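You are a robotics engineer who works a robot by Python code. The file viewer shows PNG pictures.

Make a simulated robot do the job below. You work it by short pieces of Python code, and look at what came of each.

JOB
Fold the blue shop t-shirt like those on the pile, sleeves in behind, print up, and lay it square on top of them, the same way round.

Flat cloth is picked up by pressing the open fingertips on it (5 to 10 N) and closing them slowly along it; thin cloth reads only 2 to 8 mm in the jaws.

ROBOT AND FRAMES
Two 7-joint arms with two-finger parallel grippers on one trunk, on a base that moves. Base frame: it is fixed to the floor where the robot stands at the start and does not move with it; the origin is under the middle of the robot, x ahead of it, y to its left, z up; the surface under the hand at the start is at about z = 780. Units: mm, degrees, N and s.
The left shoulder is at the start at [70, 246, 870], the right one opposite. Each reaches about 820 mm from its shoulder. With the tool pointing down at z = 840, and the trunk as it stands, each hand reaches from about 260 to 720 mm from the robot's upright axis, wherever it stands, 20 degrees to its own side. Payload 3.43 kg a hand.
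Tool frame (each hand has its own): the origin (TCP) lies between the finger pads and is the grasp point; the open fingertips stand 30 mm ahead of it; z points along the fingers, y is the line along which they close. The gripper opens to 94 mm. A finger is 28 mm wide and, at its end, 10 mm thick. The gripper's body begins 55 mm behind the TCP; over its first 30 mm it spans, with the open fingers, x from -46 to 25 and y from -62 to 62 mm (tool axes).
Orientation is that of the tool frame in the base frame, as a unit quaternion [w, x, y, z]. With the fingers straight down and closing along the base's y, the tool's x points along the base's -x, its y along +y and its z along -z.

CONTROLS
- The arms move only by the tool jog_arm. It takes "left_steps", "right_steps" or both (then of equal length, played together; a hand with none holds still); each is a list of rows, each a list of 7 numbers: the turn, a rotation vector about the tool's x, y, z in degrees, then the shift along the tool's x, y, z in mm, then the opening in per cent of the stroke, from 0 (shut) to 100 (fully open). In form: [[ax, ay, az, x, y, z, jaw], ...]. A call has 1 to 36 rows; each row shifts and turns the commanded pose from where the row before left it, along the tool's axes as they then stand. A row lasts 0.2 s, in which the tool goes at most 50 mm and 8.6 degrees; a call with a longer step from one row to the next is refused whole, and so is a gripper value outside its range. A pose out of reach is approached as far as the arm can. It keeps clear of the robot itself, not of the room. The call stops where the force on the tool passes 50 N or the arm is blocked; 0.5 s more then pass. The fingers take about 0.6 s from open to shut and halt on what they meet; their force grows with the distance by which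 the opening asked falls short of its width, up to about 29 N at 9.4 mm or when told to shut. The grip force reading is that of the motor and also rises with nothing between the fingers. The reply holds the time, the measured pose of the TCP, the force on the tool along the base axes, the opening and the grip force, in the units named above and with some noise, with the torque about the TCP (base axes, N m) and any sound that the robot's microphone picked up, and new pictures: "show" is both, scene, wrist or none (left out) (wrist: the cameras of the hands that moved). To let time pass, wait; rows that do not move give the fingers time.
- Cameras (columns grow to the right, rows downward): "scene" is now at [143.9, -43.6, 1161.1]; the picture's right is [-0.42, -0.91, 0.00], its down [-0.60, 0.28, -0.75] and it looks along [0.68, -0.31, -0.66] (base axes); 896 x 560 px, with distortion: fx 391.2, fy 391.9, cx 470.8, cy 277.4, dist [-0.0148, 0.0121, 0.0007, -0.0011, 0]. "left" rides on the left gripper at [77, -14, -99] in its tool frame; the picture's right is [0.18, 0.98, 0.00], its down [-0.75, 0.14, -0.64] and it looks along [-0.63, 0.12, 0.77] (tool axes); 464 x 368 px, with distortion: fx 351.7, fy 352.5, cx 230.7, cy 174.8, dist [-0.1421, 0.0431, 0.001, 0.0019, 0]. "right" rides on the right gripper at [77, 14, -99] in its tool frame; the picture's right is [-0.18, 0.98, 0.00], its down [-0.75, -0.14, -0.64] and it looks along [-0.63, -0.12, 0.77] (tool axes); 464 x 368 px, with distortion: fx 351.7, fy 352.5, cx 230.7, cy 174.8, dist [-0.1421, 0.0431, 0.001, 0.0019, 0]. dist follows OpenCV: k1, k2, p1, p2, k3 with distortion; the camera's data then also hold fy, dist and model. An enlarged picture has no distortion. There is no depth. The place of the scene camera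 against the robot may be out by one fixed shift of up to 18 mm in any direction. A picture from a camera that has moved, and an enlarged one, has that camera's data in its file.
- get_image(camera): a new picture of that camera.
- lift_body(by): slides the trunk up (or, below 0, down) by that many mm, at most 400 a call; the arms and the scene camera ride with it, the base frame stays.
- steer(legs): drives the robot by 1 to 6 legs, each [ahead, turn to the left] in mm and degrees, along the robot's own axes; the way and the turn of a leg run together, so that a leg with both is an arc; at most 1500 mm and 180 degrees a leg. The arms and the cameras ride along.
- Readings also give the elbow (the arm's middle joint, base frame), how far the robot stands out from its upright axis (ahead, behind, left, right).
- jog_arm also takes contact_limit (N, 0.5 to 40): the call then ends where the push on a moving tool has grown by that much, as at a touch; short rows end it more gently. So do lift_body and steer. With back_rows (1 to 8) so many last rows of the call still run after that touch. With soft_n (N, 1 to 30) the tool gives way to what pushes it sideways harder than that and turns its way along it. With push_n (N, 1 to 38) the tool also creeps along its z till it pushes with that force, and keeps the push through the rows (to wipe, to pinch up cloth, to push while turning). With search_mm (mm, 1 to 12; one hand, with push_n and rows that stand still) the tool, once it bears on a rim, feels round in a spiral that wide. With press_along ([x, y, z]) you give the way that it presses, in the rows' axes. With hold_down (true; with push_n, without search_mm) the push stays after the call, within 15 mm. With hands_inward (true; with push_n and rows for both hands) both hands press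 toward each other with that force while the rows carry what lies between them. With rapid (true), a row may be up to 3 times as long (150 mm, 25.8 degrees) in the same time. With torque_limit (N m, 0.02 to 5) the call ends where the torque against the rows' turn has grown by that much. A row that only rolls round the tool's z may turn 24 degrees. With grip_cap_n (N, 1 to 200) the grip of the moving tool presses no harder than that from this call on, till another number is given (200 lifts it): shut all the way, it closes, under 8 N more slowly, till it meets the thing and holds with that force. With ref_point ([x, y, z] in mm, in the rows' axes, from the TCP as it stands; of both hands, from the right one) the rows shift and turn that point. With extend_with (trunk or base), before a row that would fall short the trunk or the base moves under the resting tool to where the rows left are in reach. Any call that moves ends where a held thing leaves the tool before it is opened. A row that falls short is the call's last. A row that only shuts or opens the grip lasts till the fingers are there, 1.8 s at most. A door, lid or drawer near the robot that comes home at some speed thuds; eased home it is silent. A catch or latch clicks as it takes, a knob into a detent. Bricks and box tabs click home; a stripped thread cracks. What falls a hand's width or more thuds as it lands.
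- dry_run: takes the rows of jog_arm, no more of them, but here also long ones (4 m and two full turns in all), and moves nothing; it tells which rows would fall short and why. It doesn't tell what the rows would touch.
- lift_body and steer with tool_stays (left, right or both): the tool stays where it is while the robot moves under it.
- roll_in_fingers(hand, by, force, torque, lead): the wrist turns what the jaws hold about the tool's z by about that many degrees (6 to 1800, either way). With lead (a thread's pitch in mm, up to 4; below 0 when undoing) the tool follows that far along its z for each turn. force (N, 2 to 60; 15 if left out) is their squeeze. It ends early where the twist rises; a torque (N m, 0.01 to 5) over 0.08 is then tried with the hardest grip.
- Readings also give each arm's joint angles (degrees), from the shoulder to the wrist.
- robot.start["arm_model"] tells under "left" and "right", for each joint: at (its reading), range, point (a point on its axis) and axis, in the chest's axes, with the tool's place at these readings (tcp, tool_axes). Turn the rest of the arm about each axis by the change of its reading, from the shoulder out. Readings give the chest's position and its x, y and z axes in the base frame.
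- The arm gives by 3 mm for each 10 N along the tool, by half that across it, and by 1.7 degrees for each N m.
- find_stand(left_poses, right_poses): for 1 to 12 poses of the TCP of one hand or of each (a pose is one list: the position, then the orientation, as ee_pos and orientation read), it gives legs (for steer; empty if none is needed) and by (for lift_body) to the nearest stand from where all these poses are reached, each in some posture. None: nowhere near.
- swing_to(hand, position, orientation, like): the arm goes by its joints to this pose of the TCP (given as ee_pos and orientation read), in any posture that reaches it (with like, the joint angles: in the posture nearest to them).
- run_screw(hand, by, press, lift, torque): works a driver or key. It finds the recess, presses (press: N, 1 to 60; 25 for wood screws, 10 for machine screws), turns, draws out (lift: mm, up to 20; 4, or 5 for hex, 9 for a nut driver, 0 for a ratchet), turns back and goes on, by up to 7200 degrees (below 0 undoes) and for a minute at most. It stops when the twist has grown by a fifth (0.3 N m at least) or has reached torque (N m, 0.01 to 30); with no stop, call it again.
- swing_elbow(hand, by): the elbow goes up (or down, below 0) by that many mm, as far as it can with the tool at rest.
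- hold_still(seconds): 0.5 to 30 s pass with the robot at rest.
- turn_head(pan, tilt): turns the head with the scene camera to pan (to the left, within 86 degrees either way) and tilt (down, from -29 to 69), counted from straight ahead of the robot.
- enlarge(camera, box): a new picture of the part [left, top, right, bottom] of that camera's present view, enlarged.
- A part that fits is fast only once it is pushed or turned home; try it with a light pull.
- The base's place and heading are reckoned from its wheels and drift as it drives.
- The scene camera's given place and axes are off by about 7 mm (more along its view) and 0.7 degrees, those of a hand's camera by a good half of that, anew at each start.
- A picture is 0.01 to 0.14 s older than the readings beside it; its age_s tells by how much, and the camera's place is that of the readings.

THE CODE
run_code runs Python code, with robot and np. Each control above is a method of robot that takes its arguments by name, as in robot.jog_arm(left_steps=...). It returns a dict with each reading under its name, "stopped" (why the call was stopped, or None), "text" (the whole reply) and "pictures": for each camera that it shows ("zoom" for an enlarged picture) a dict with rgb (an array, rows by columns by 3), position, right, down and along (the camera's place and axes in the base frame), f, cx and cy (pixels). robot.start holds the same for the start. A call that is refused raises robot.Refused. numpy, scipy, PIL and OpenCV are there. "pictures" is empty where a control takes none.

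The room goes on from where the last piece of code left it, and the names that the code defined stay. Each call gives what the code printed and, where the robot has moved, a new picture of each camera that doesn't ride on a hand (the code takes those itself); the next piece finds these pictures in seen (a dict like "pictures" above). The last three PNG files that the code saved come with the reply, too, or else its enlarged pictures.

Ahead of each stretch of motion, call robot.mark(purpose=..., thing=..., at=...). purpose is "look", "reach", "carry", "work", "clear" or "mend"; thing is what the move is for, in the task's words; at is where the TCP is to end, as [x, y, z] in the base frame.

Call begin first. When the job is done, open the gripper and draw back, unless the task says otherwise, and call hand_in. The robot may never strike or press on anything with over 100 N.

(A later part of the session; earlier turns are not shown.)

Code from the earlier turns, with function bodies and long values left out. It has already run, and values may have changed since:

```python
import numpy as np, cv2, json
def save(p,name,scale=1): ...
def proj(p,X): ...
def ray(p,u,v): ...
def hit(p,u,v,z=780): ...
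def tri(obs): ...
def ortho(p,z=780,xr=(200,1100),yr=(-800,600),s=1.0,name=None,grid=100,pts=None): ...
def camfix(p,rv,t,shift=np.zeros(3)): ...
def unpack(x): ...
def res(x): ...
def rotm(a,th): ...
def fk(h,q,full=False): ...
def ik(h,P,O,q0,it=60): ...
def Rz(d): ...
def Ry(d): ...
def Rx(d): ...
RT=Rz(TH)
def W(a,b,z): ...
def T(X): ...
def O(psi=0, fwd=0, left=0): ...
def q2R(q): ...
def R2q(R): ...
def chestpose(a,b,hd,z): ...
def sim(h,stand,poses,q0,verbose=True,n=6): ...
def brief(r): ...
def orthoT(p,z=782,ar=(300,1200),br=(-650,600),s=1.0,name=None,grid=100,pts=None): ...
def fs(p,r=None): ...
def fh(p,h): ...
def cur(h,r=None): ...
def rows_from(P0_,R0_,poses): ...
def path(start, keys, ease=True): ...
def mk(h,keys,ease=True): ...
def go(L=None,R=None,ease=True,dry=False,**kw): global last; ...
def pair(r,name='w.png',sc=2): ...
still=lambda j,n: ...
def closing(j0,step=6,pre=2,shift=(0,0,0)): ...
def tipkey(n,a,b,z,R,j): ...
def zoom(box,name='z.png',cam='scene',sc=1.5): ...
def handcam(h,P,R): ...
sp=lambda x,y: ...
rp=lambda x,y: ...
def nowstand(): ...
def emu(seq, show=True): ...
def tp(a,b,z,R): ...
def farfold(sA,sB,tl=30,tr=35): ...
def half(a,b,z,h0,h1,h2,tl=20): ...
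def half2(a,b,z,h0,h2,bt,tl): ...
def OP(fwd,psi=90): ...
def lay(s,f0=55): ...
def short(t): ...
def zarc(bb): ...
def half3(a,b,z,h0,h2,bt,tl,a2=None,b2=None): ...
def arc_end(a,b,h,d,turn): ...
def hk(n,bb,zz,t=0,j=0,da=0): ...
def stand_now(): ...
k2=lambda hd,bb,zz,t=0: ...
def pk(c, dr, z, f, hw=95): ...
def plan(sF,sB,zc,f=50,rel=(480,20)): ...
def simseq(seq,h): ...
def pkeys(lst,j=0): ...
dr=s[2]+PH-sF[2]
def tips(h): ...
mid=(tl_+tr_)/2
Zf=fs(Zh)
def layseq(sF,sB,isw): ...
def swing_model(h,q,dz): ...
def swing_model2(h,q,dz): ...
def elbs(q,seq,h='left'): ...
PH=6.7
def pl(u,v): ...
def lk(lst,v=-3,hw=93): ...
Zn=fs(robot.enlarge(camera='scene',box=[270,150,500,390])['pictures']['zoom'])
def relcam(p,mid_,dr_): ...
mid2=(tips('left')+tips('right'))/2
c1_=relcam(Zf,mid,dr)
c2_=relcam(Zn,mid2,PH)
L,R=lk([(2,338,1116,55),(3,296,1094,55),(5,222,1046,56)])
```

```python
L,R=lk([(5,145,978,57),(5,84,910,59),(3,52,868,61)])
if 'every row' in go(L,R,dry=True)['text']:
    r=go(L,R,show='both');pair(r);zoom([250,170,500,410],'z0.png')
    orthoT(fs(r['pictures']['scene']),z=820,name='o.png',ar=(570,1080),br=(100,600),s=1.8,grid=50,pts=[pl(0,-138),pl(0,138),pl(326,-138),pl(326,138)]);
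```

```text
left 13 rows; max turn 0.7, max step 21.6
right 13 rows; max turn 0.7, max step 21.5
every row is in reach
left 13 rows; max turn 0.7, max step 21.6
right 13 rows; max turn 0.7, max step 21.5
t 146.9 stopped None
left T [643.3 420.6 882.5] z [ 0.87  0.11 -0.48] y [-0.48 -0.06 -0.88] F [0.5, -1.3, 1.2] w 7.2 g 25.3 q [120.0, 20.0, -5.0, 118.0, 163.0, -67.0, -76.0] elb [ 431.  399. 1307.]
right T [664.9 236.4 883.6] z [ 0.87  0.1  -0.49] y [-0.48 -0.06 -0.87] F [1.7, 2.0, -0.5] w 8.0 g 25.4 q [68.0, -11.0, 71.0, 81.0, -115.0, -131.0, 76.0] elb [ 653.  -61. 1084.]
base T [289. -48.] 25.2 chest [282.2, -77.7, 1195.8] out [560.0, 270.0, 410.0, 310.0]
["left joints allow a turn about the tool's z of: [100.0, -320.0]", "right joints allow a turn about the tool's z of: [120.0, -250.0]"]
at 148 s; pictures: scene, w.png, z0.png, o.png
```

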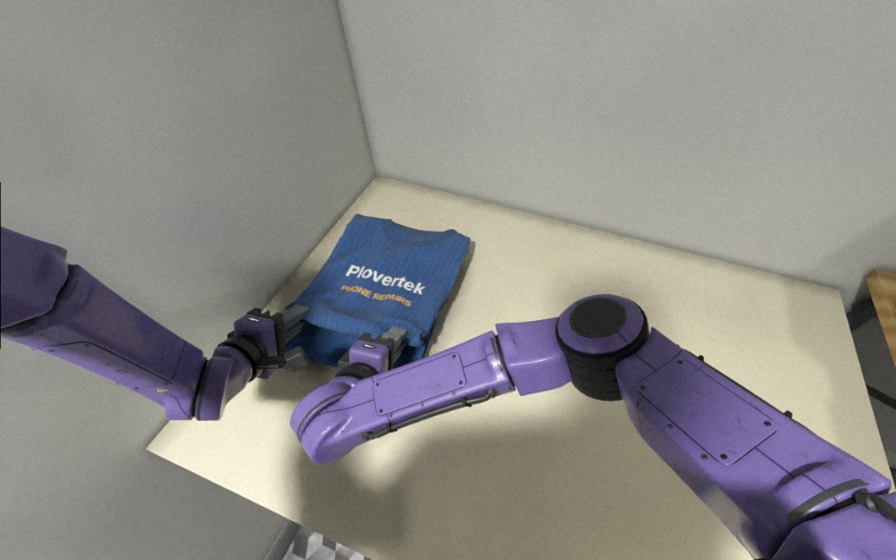

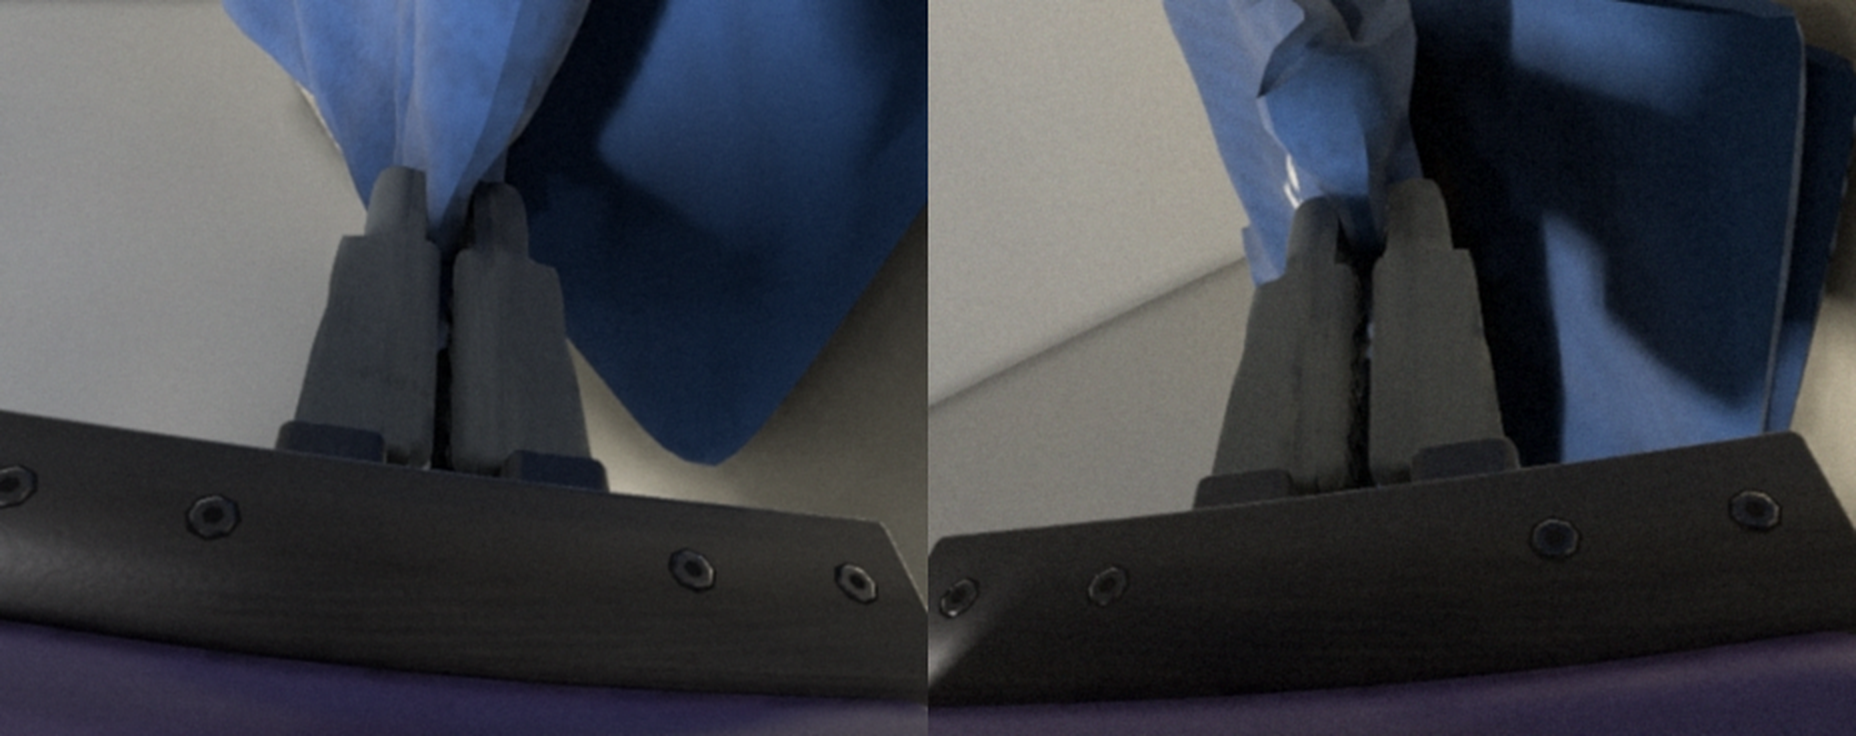

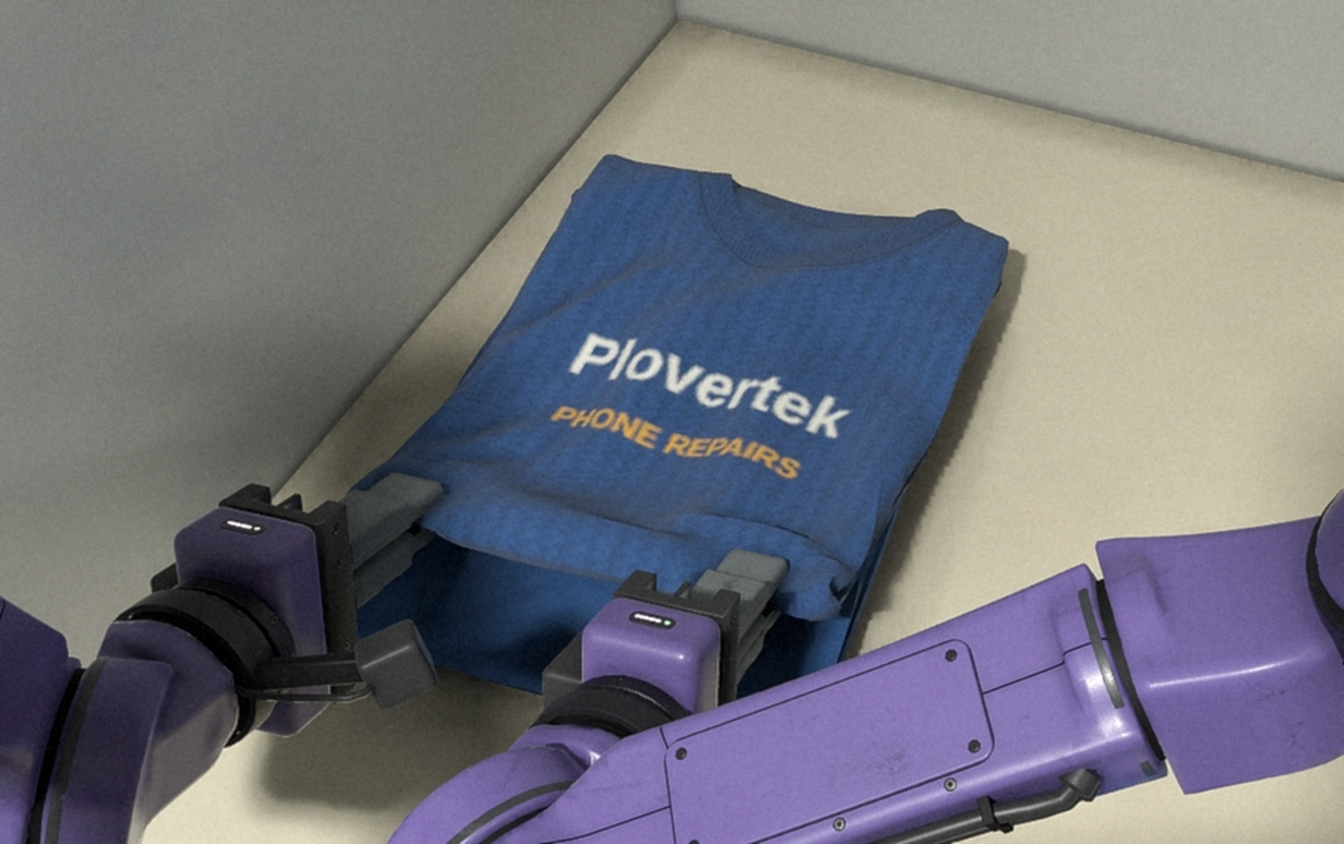

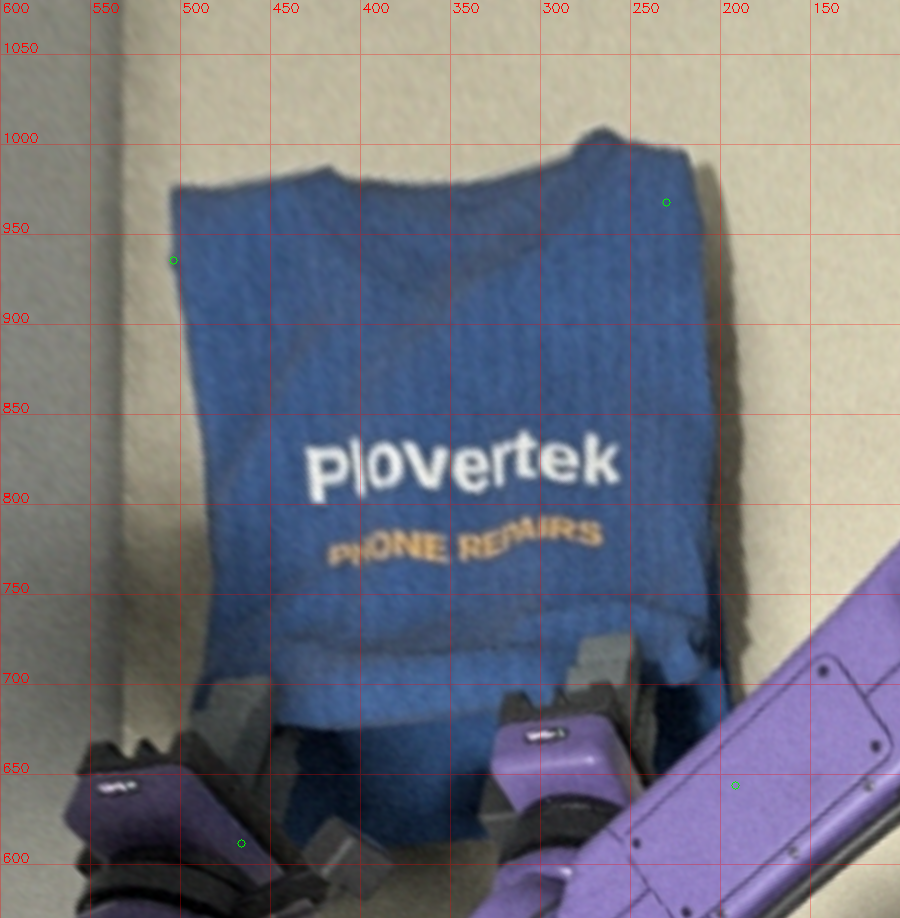

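```python
L,R=lk([(3,32,846,62),(3,16,832,62)],v=0)
if 'every row' in go(L,R,dry=True)['text']:
    r=go(L,R,show='both');pair(r);Zq=zoom([250,170,500,410],'z0.png')
    orthoT(fs(Zq),z=828,name='o.png',ar=(570,1080),br=(100,600),s=1.8,grid=50,pts=[pl(0,-138),pl(0,138),pl(326,-138),pl(326,138)]);
```

```text
left 6 rows; max turn 0.3, max step 11.3
right 6 rows; max turn 0.4, max step 11.7
every row is in reach
left 6 rows; max turn 0.3, max step 11.3
right 6 rows; max turn 0.4, max step 11.7
t 154.4 stopped None
left T [607.1 420.5 846.3] z [ 0.88  0.1  -0.47] y [-0.46 -0.05 -0.88] F [0.9, -2.0, 2.2] w 7.2 g 25.4 q [113.0, 31.0, -2.0, 117.0, 158.0, -70.0, -84.0] elb [ 399.  441. 1266.]
right T [628.6 235.8 846.5] z [ 0.88  0.11 -0.47] y [-0.47 -0.05 -0.88] F [2.9, 2.1, 0.2] w 8.0 g 25.8 q [63.0, -16.0, 66.0, 77.0, -117.0, -132.0, 81.0] elb [ 627.  -49. 1062.]
base T [289. -48.] 25.2 chest [282.0, -77.6, 1195.8] out [520.0, 270.0, 470.0, 310.0]
["left joints allow a turn about the tool's z of: [100.0, -320.0]", "right joints allow a turn about the tool's z of: [120.0, -120.0]"]
at 155 s; pictures: scene, w.png, z0.png, o.png
```

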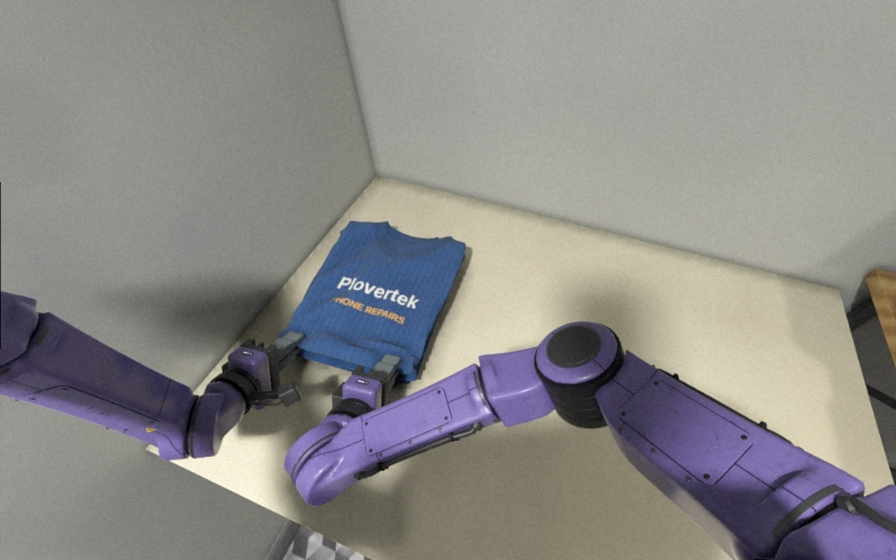

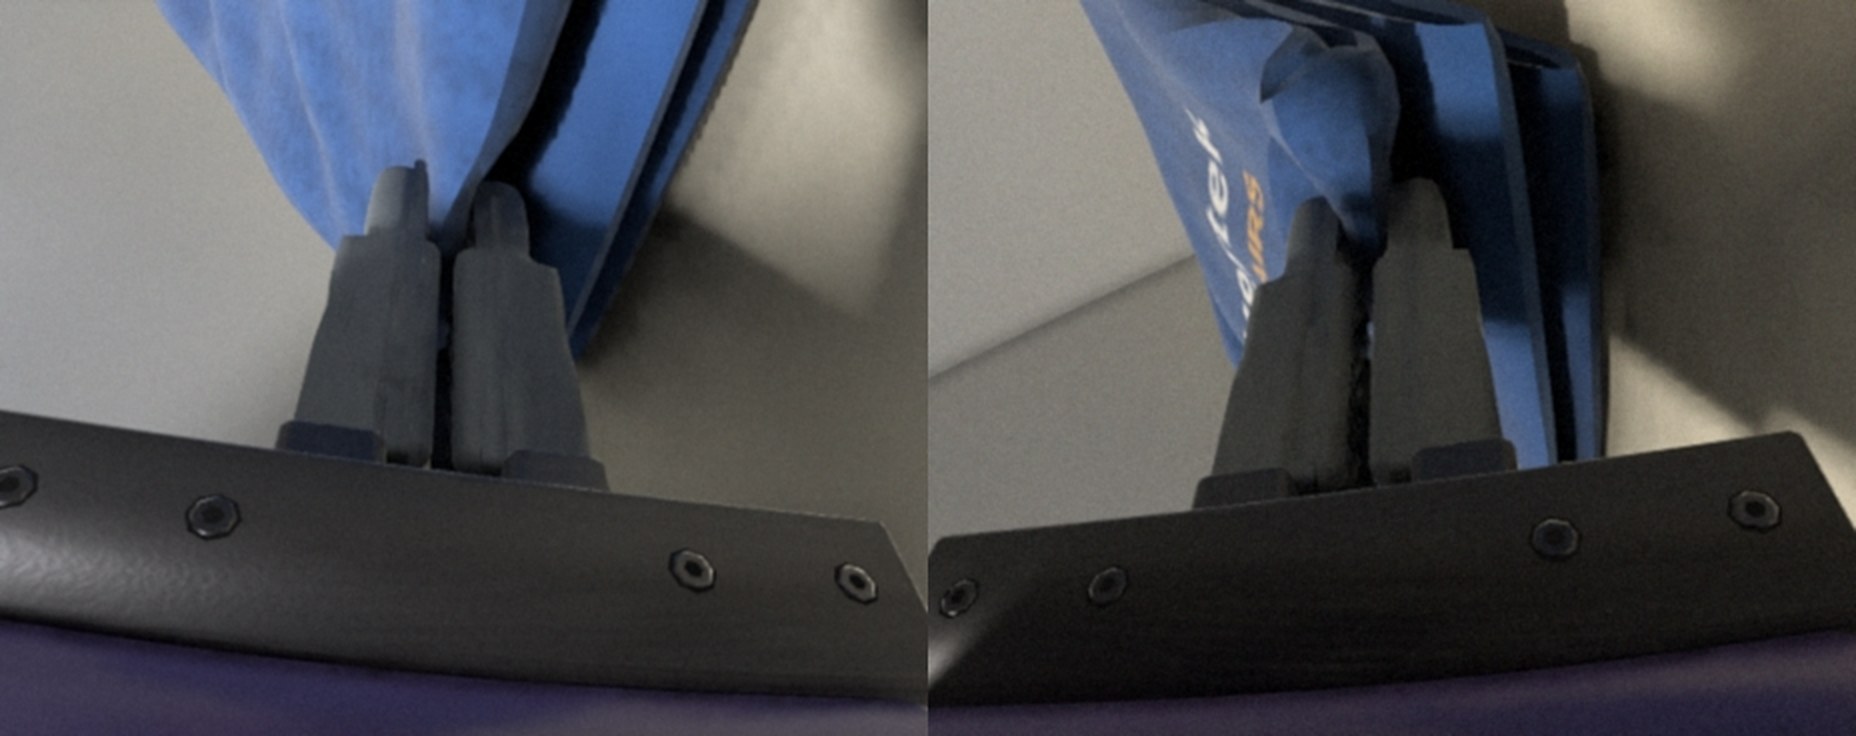

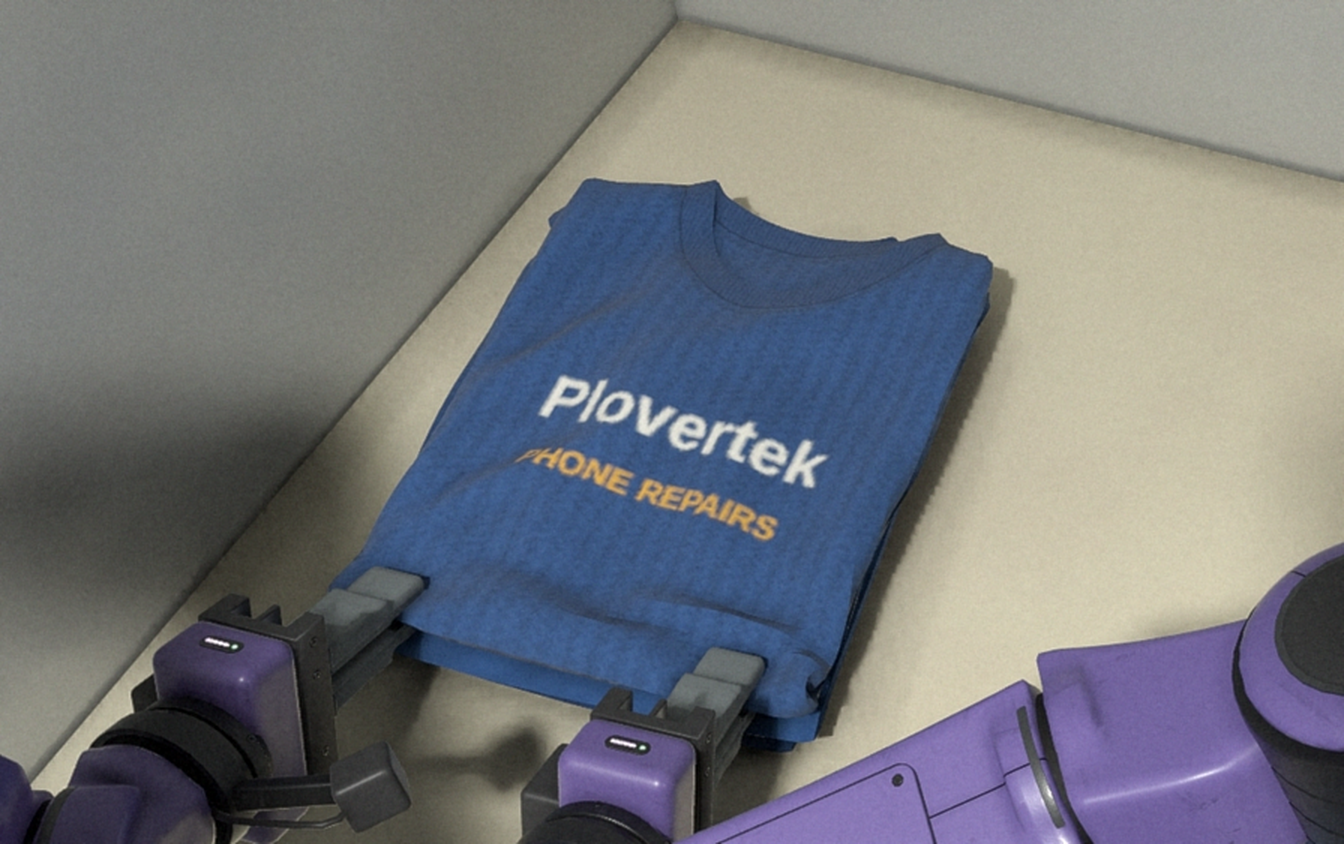

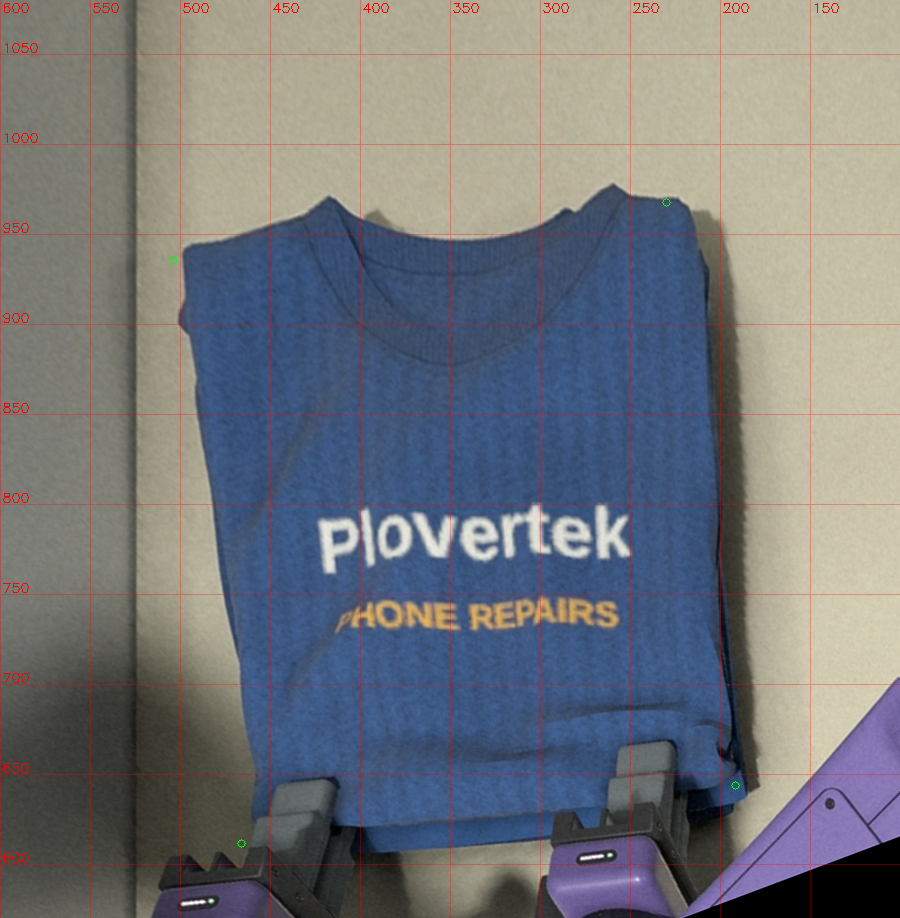

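```python
robot.mark(purpose='clear',thing='folded blue t-shirt on the pile',at=W(490,275,848).round(0).tolist())
L,R=lk([(2,13,831,62,10),(3,11,833,62,24)],v=0)
r=go(L,R)
r=robot.steer(legs=[[-130,0]]);last=r;brief(r)
Zq=zoom([250,150,500,390],'z0.png')
orthoT(fs(Zq),z=826,name='o.png',ar=(570,1080),br=(100,600),s=1.8,grid=50,pts=[pl(0,-138),pl(0,138),pl(326,-138),pl(326,138)]);
pp={h:robot.get_image(camera=h)['pictures'][h] for h in('left','right')};pair({'pictures':pp})
```

```text
left 5 rows; max turn 0.2, max step 2.2
right 5 rows; max turn 0.2, max step 2.1
t 156.9 stopped None
left T [602.9 419.2 847.9] z [ 0.88  0.11 -0.47] y [-0.47 -0.05 -0.88] F [1.9, -1.0, 4.3] w 22.0 g 0.1 q [114.0, 32.0, -3.0, 118.0, 158.0, -71.0, -84.0] elb [ 396.  443. 1267.]
right T [624.4 234.2 848. ] z [ 0.88  0.1  -0.46] y [-0.46 -0.05 -0.89] F [5.1, 2.2, 5.1] w 21.3 g 0.0 q [62.0, -16.0, 66.0, 76.0, -116.0, -134.0, 83.0] elb [ 624.  -48. 1060.]
base T [289. -48.] 25.2 chest [282.0, -78.3, 1195.7] out [520.0, 270.0, 470.0, 310.0]
["left joints allow a turn about the tool's z of: [100.0, -320.0]", "right joints allow a turn about the tool's z of: [110.0, -110.0]"]
t 158.4 stopped None
left T [484.  366.7 847.9] z [ 0.88  0.11 -0.47] y [-0.47 -0.06 -0.88] F [0.6, -1.2, 4.9] w 22.4 g 0.0 q [114.0, 32.0, -3.0, 118.0, 158.0, -71.0, -84.0] elb [ 277.  389. 1269.]
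right T [505.3 182.  848. ] z [ 0.88  0.1  -0.47] y [-0.47 -0.05 -0.88] F [1.6, 2.2, 4.7] w 21.7 g 0.1 q [62.0, -16.0, 66.0, 77.0, -116.0, -135.0, 83.0] elb [ 507. -100. 1060.]
base T [ 174. -106.] 25.3 chest [161.6, -119.5, 1195.8] out [520.0, 270.0, 470.0, 310.0]
at 161 s; pictures: scene, z0.png, o.png, w.png
```

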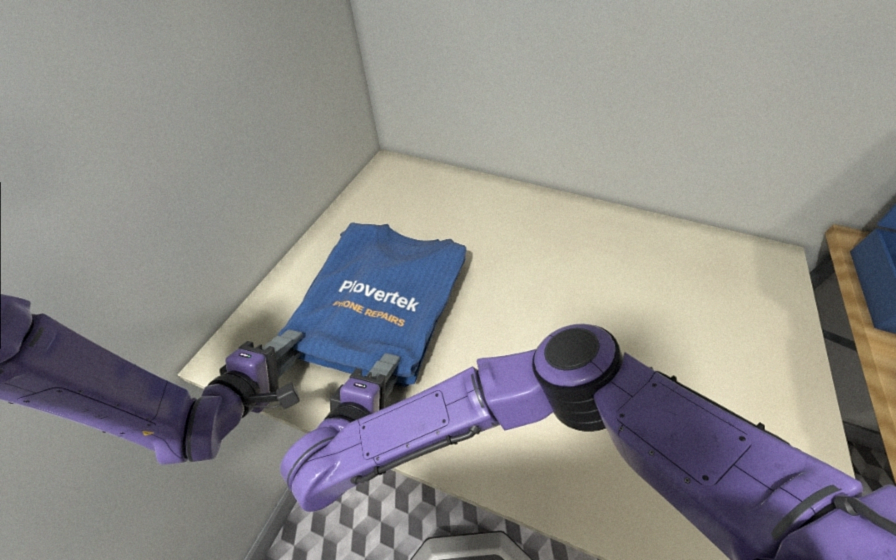

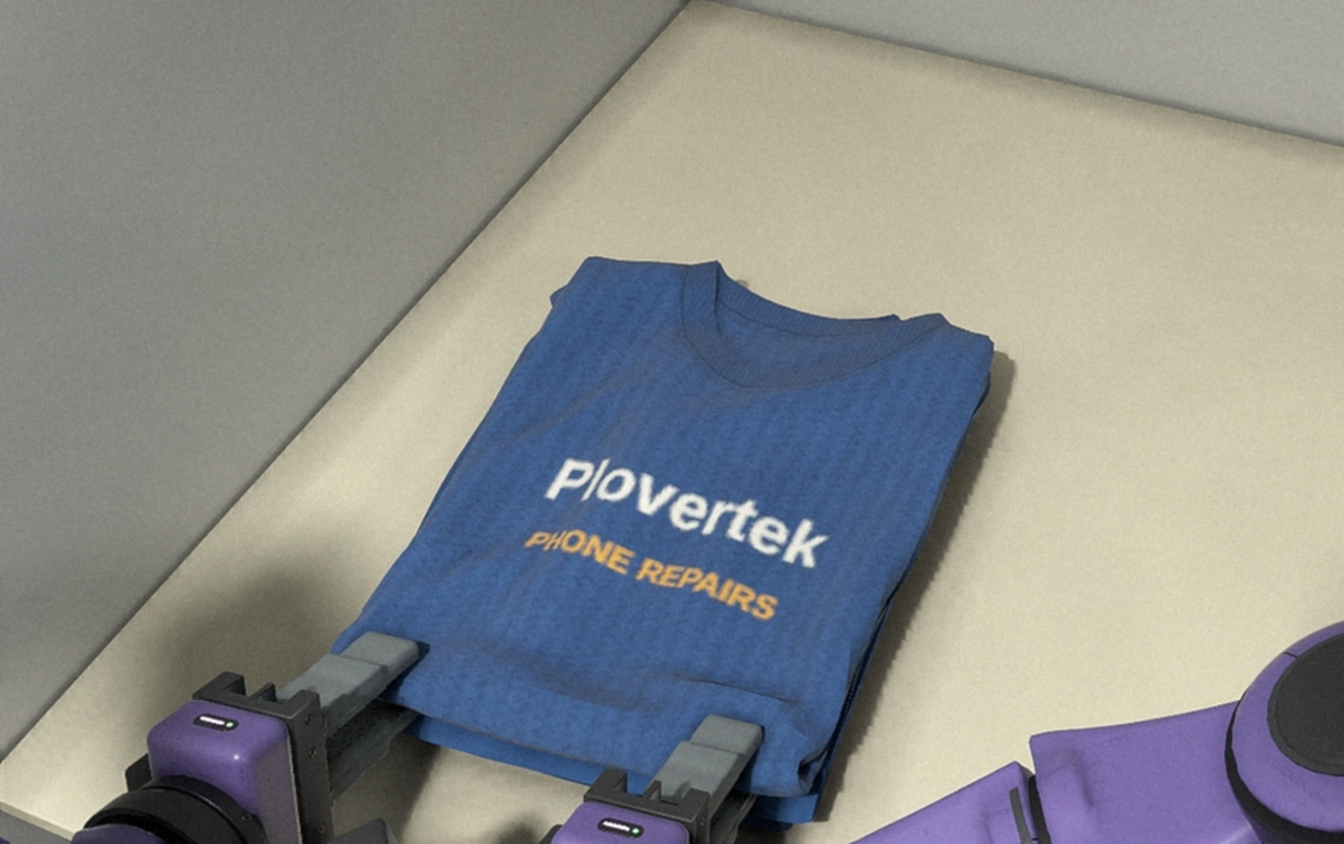

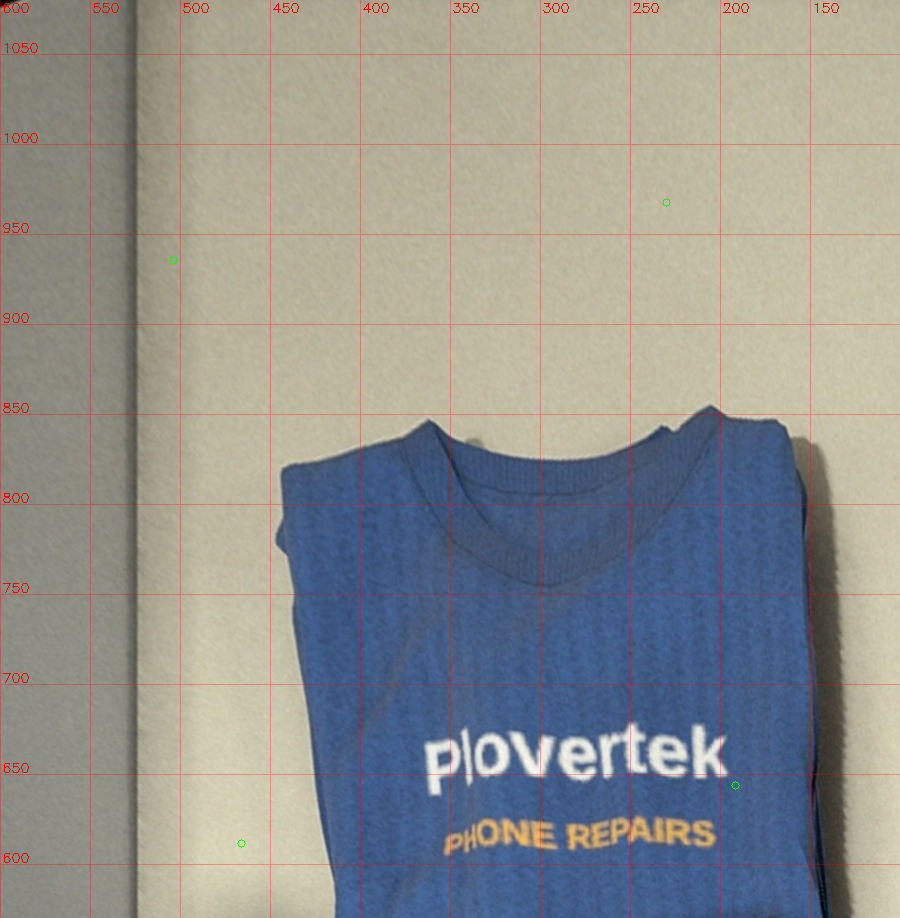

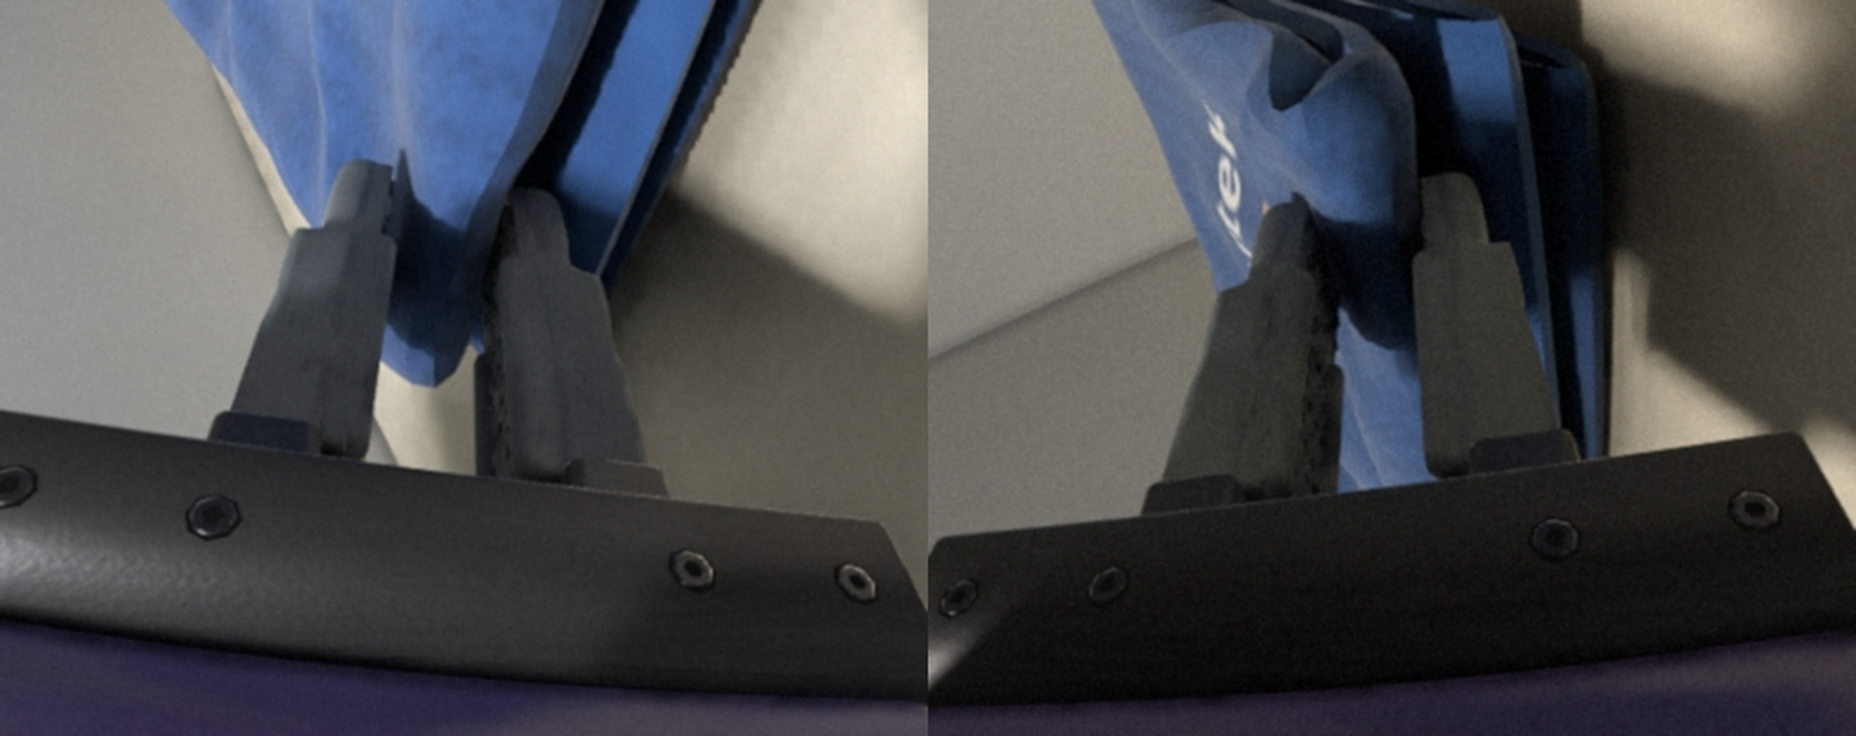

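```python
robot.mark(purpose='mend',thing='pile of shirts back to its place',at=W(614,327,848).round(0).tolist())
r=robot.steer(legs=[[130,0]],contact_limit=15);last=r;brief(r)
Zq=zoom([250,170,500,410],'z0.png')
orthoT(fs(Zq),z=808,name='o.png',ar=(570,1080),br=(100,600),s=1.8,grid=50,pts=[pl(0,-138),pl(0,138),pl(326,-138),pl(326,138)]);
pp={h:robot.get_image(camera=h)['pictures'][h] for h in('left','right')};pair({'pictures':pp})
```

```text
t 165.6 stopped None
left T [597.1 423.  848.8] z [ 0.87  0.11 -0.47] y [-0.47 -0.06 -0.88] F [-1.9, -2.1, 4.3] w 22.4 g 0.0 q [114.0, 32.0, -3.0, 118.0, 158.0, -70.0, -84.0] elb [ 391.  445. 1269.]
right T [617.7 238.2 849.2] z [ 0.88  0.1  -0.47] y [-0.47 -0.06 -0.88] F [-1.1, 0.3, 2.8] w 22.0 g 0.2 q [62.0, -16.0, 67.0, 77.0, -115.0, -135.0, 83.0] elb [ 622.  -43. 1060.]
base T [288. -46.] 25.4 chest [280.3, -75.6, 1195.7] out [520.0, 270.0, 470.0, 310.0]
at 168 s; pictures: scene, z0.png, o.png, w.png
```

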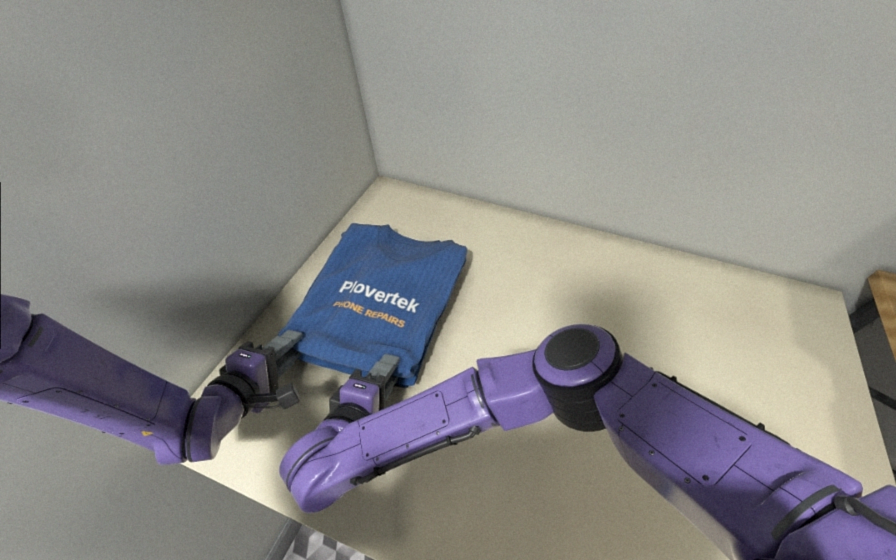

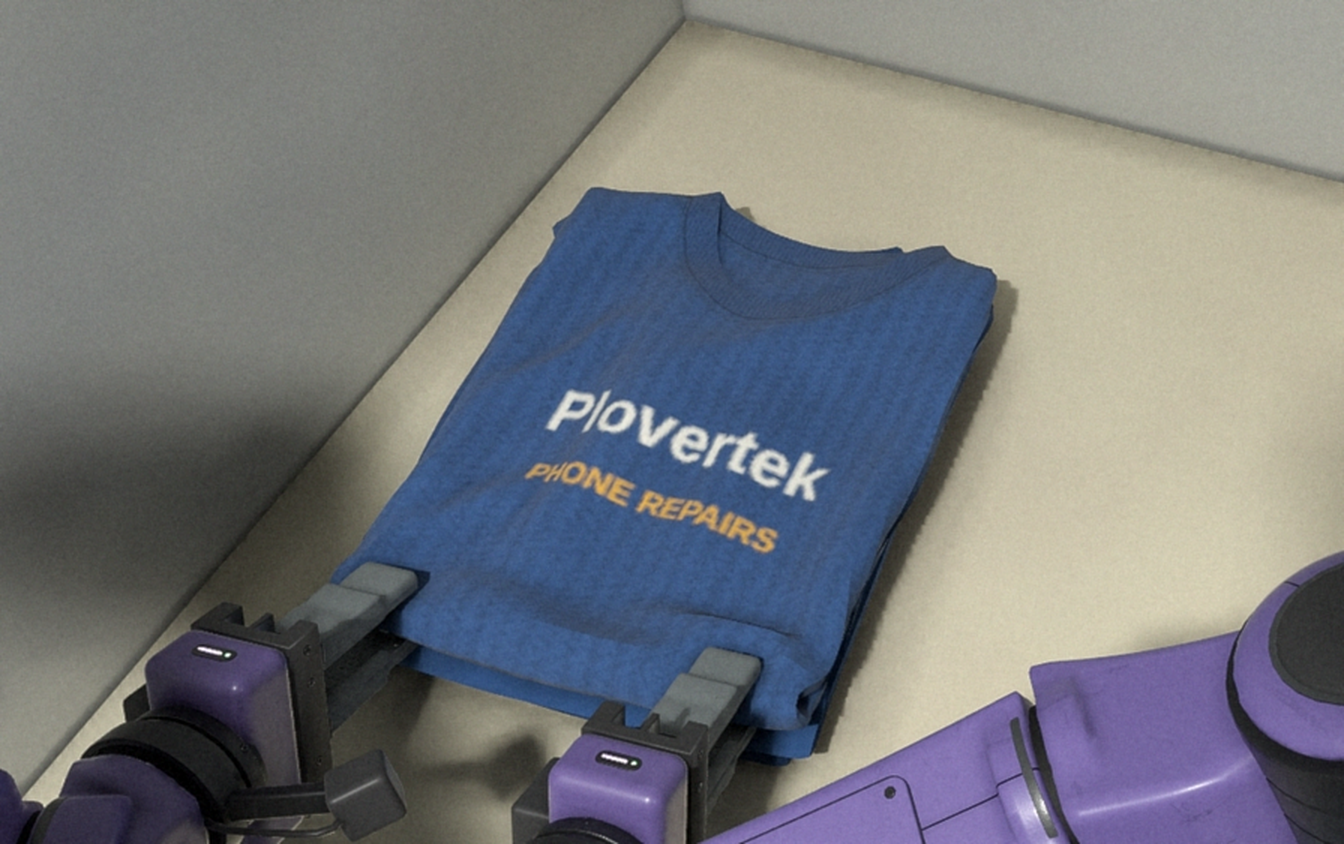

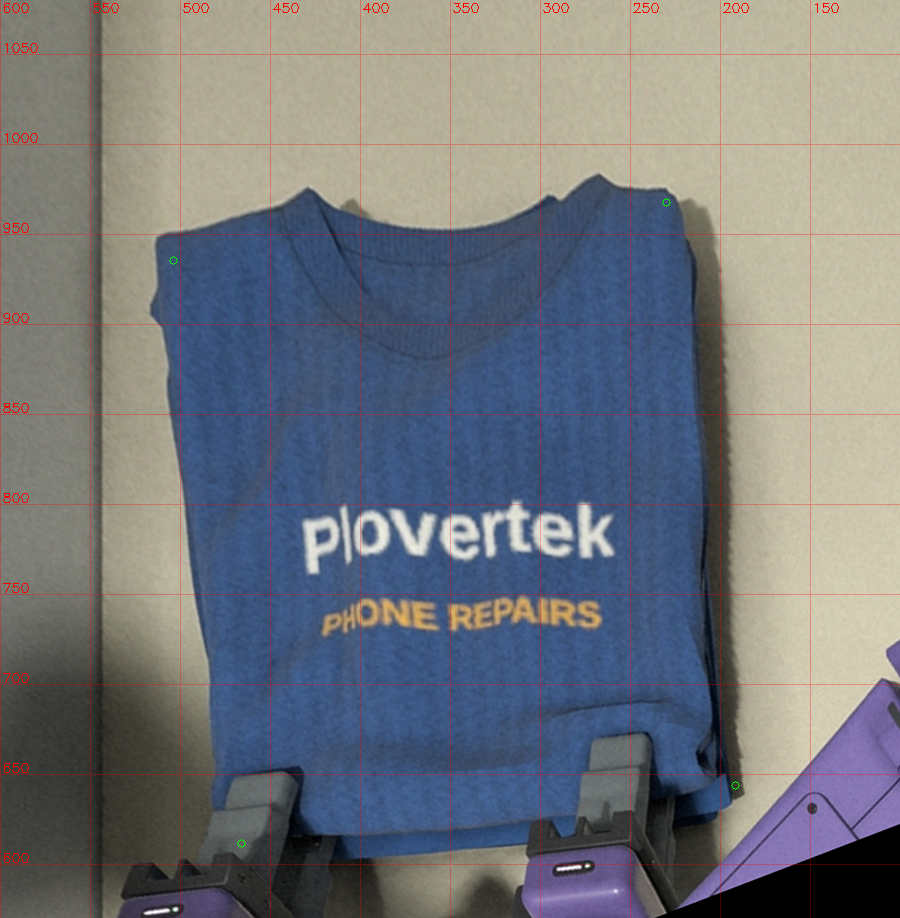

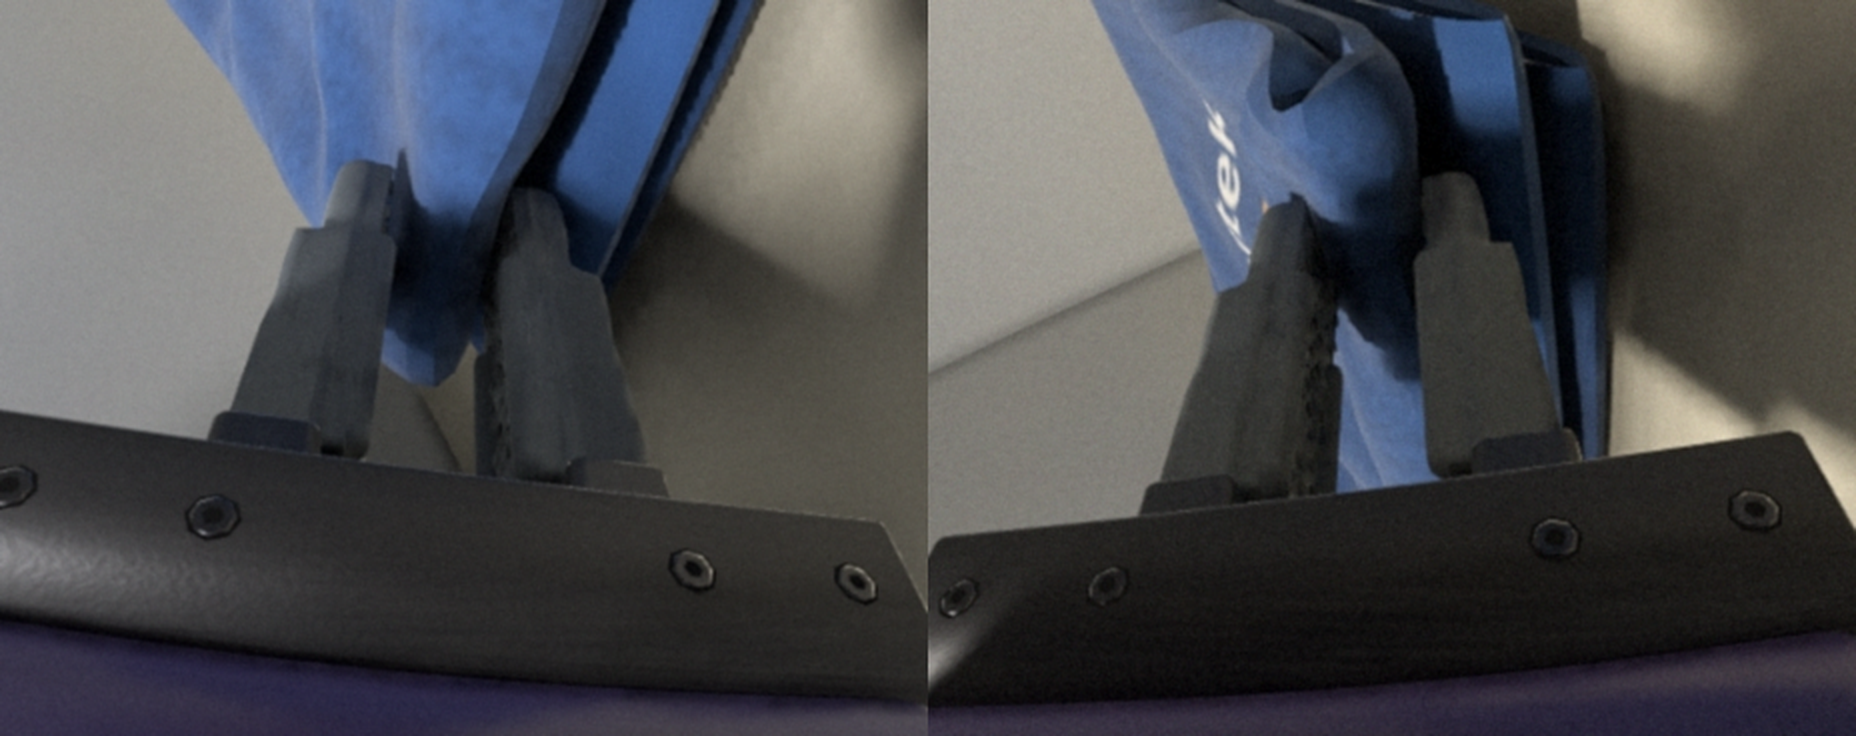

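```python
def rel(h,lst):
    P,R=cur(h);return [(n,P+RT@Rz(PH)@np.array([du,dv,dz],float),R,j) for n,du,dv,dz,j in lst]
mv=[(3,9,-3,0,24),(1,9,-3,1,24),(3,8,-3,12,26),(3,8,-3,12,26)]
r=go(rel('left',mv),rel('right',mv),show='wrist');pair(r)
```

```text
left 10 rows; max turn 0.0, max step 5.0
right 10 rows; max turn 0.0, max step 5.0
t 171.4 stopped None
left T [606.  421.7 860.3] z [ 0.87  0.11 -0.47] y [-0.47 -0.06 -0.88] F [-0.3, -1.5, 1.6] w 22.8 g 0.1 q [117.0, 31.0, -3.0, 119.0, 159.0, -69.0, -85.0] elb [ 393.  441. 1280.]
right T [626.9 236.4 860.7] z [ 0.88  0.1  -0.47] y [-0.47 -0.06 -0.88] F [1.7, 1.9, -1.0] w 22.4 g 0.1 q [64.0, -14.0, 68.0, 80.0, -114.0, -136.0, 83.0] elb [ 633.  -47. 1067.]
base T [288. -46.] 25.4 chest [281.2, -75.0, 1195.7] out [530.0, 270.0, 470.0, 310.0]
['left_mean force: [-0.27, -1.32, 1.56]', 'right_mean force: [1.71, 2.12, -1.01]', "left joints allow a turn about the tool's z of: [100.0, -320.0]", "right joints allow a turn about the tool's z of: [120.0, -180.0]"]
at 172 s; pictures: scene, w.png
```

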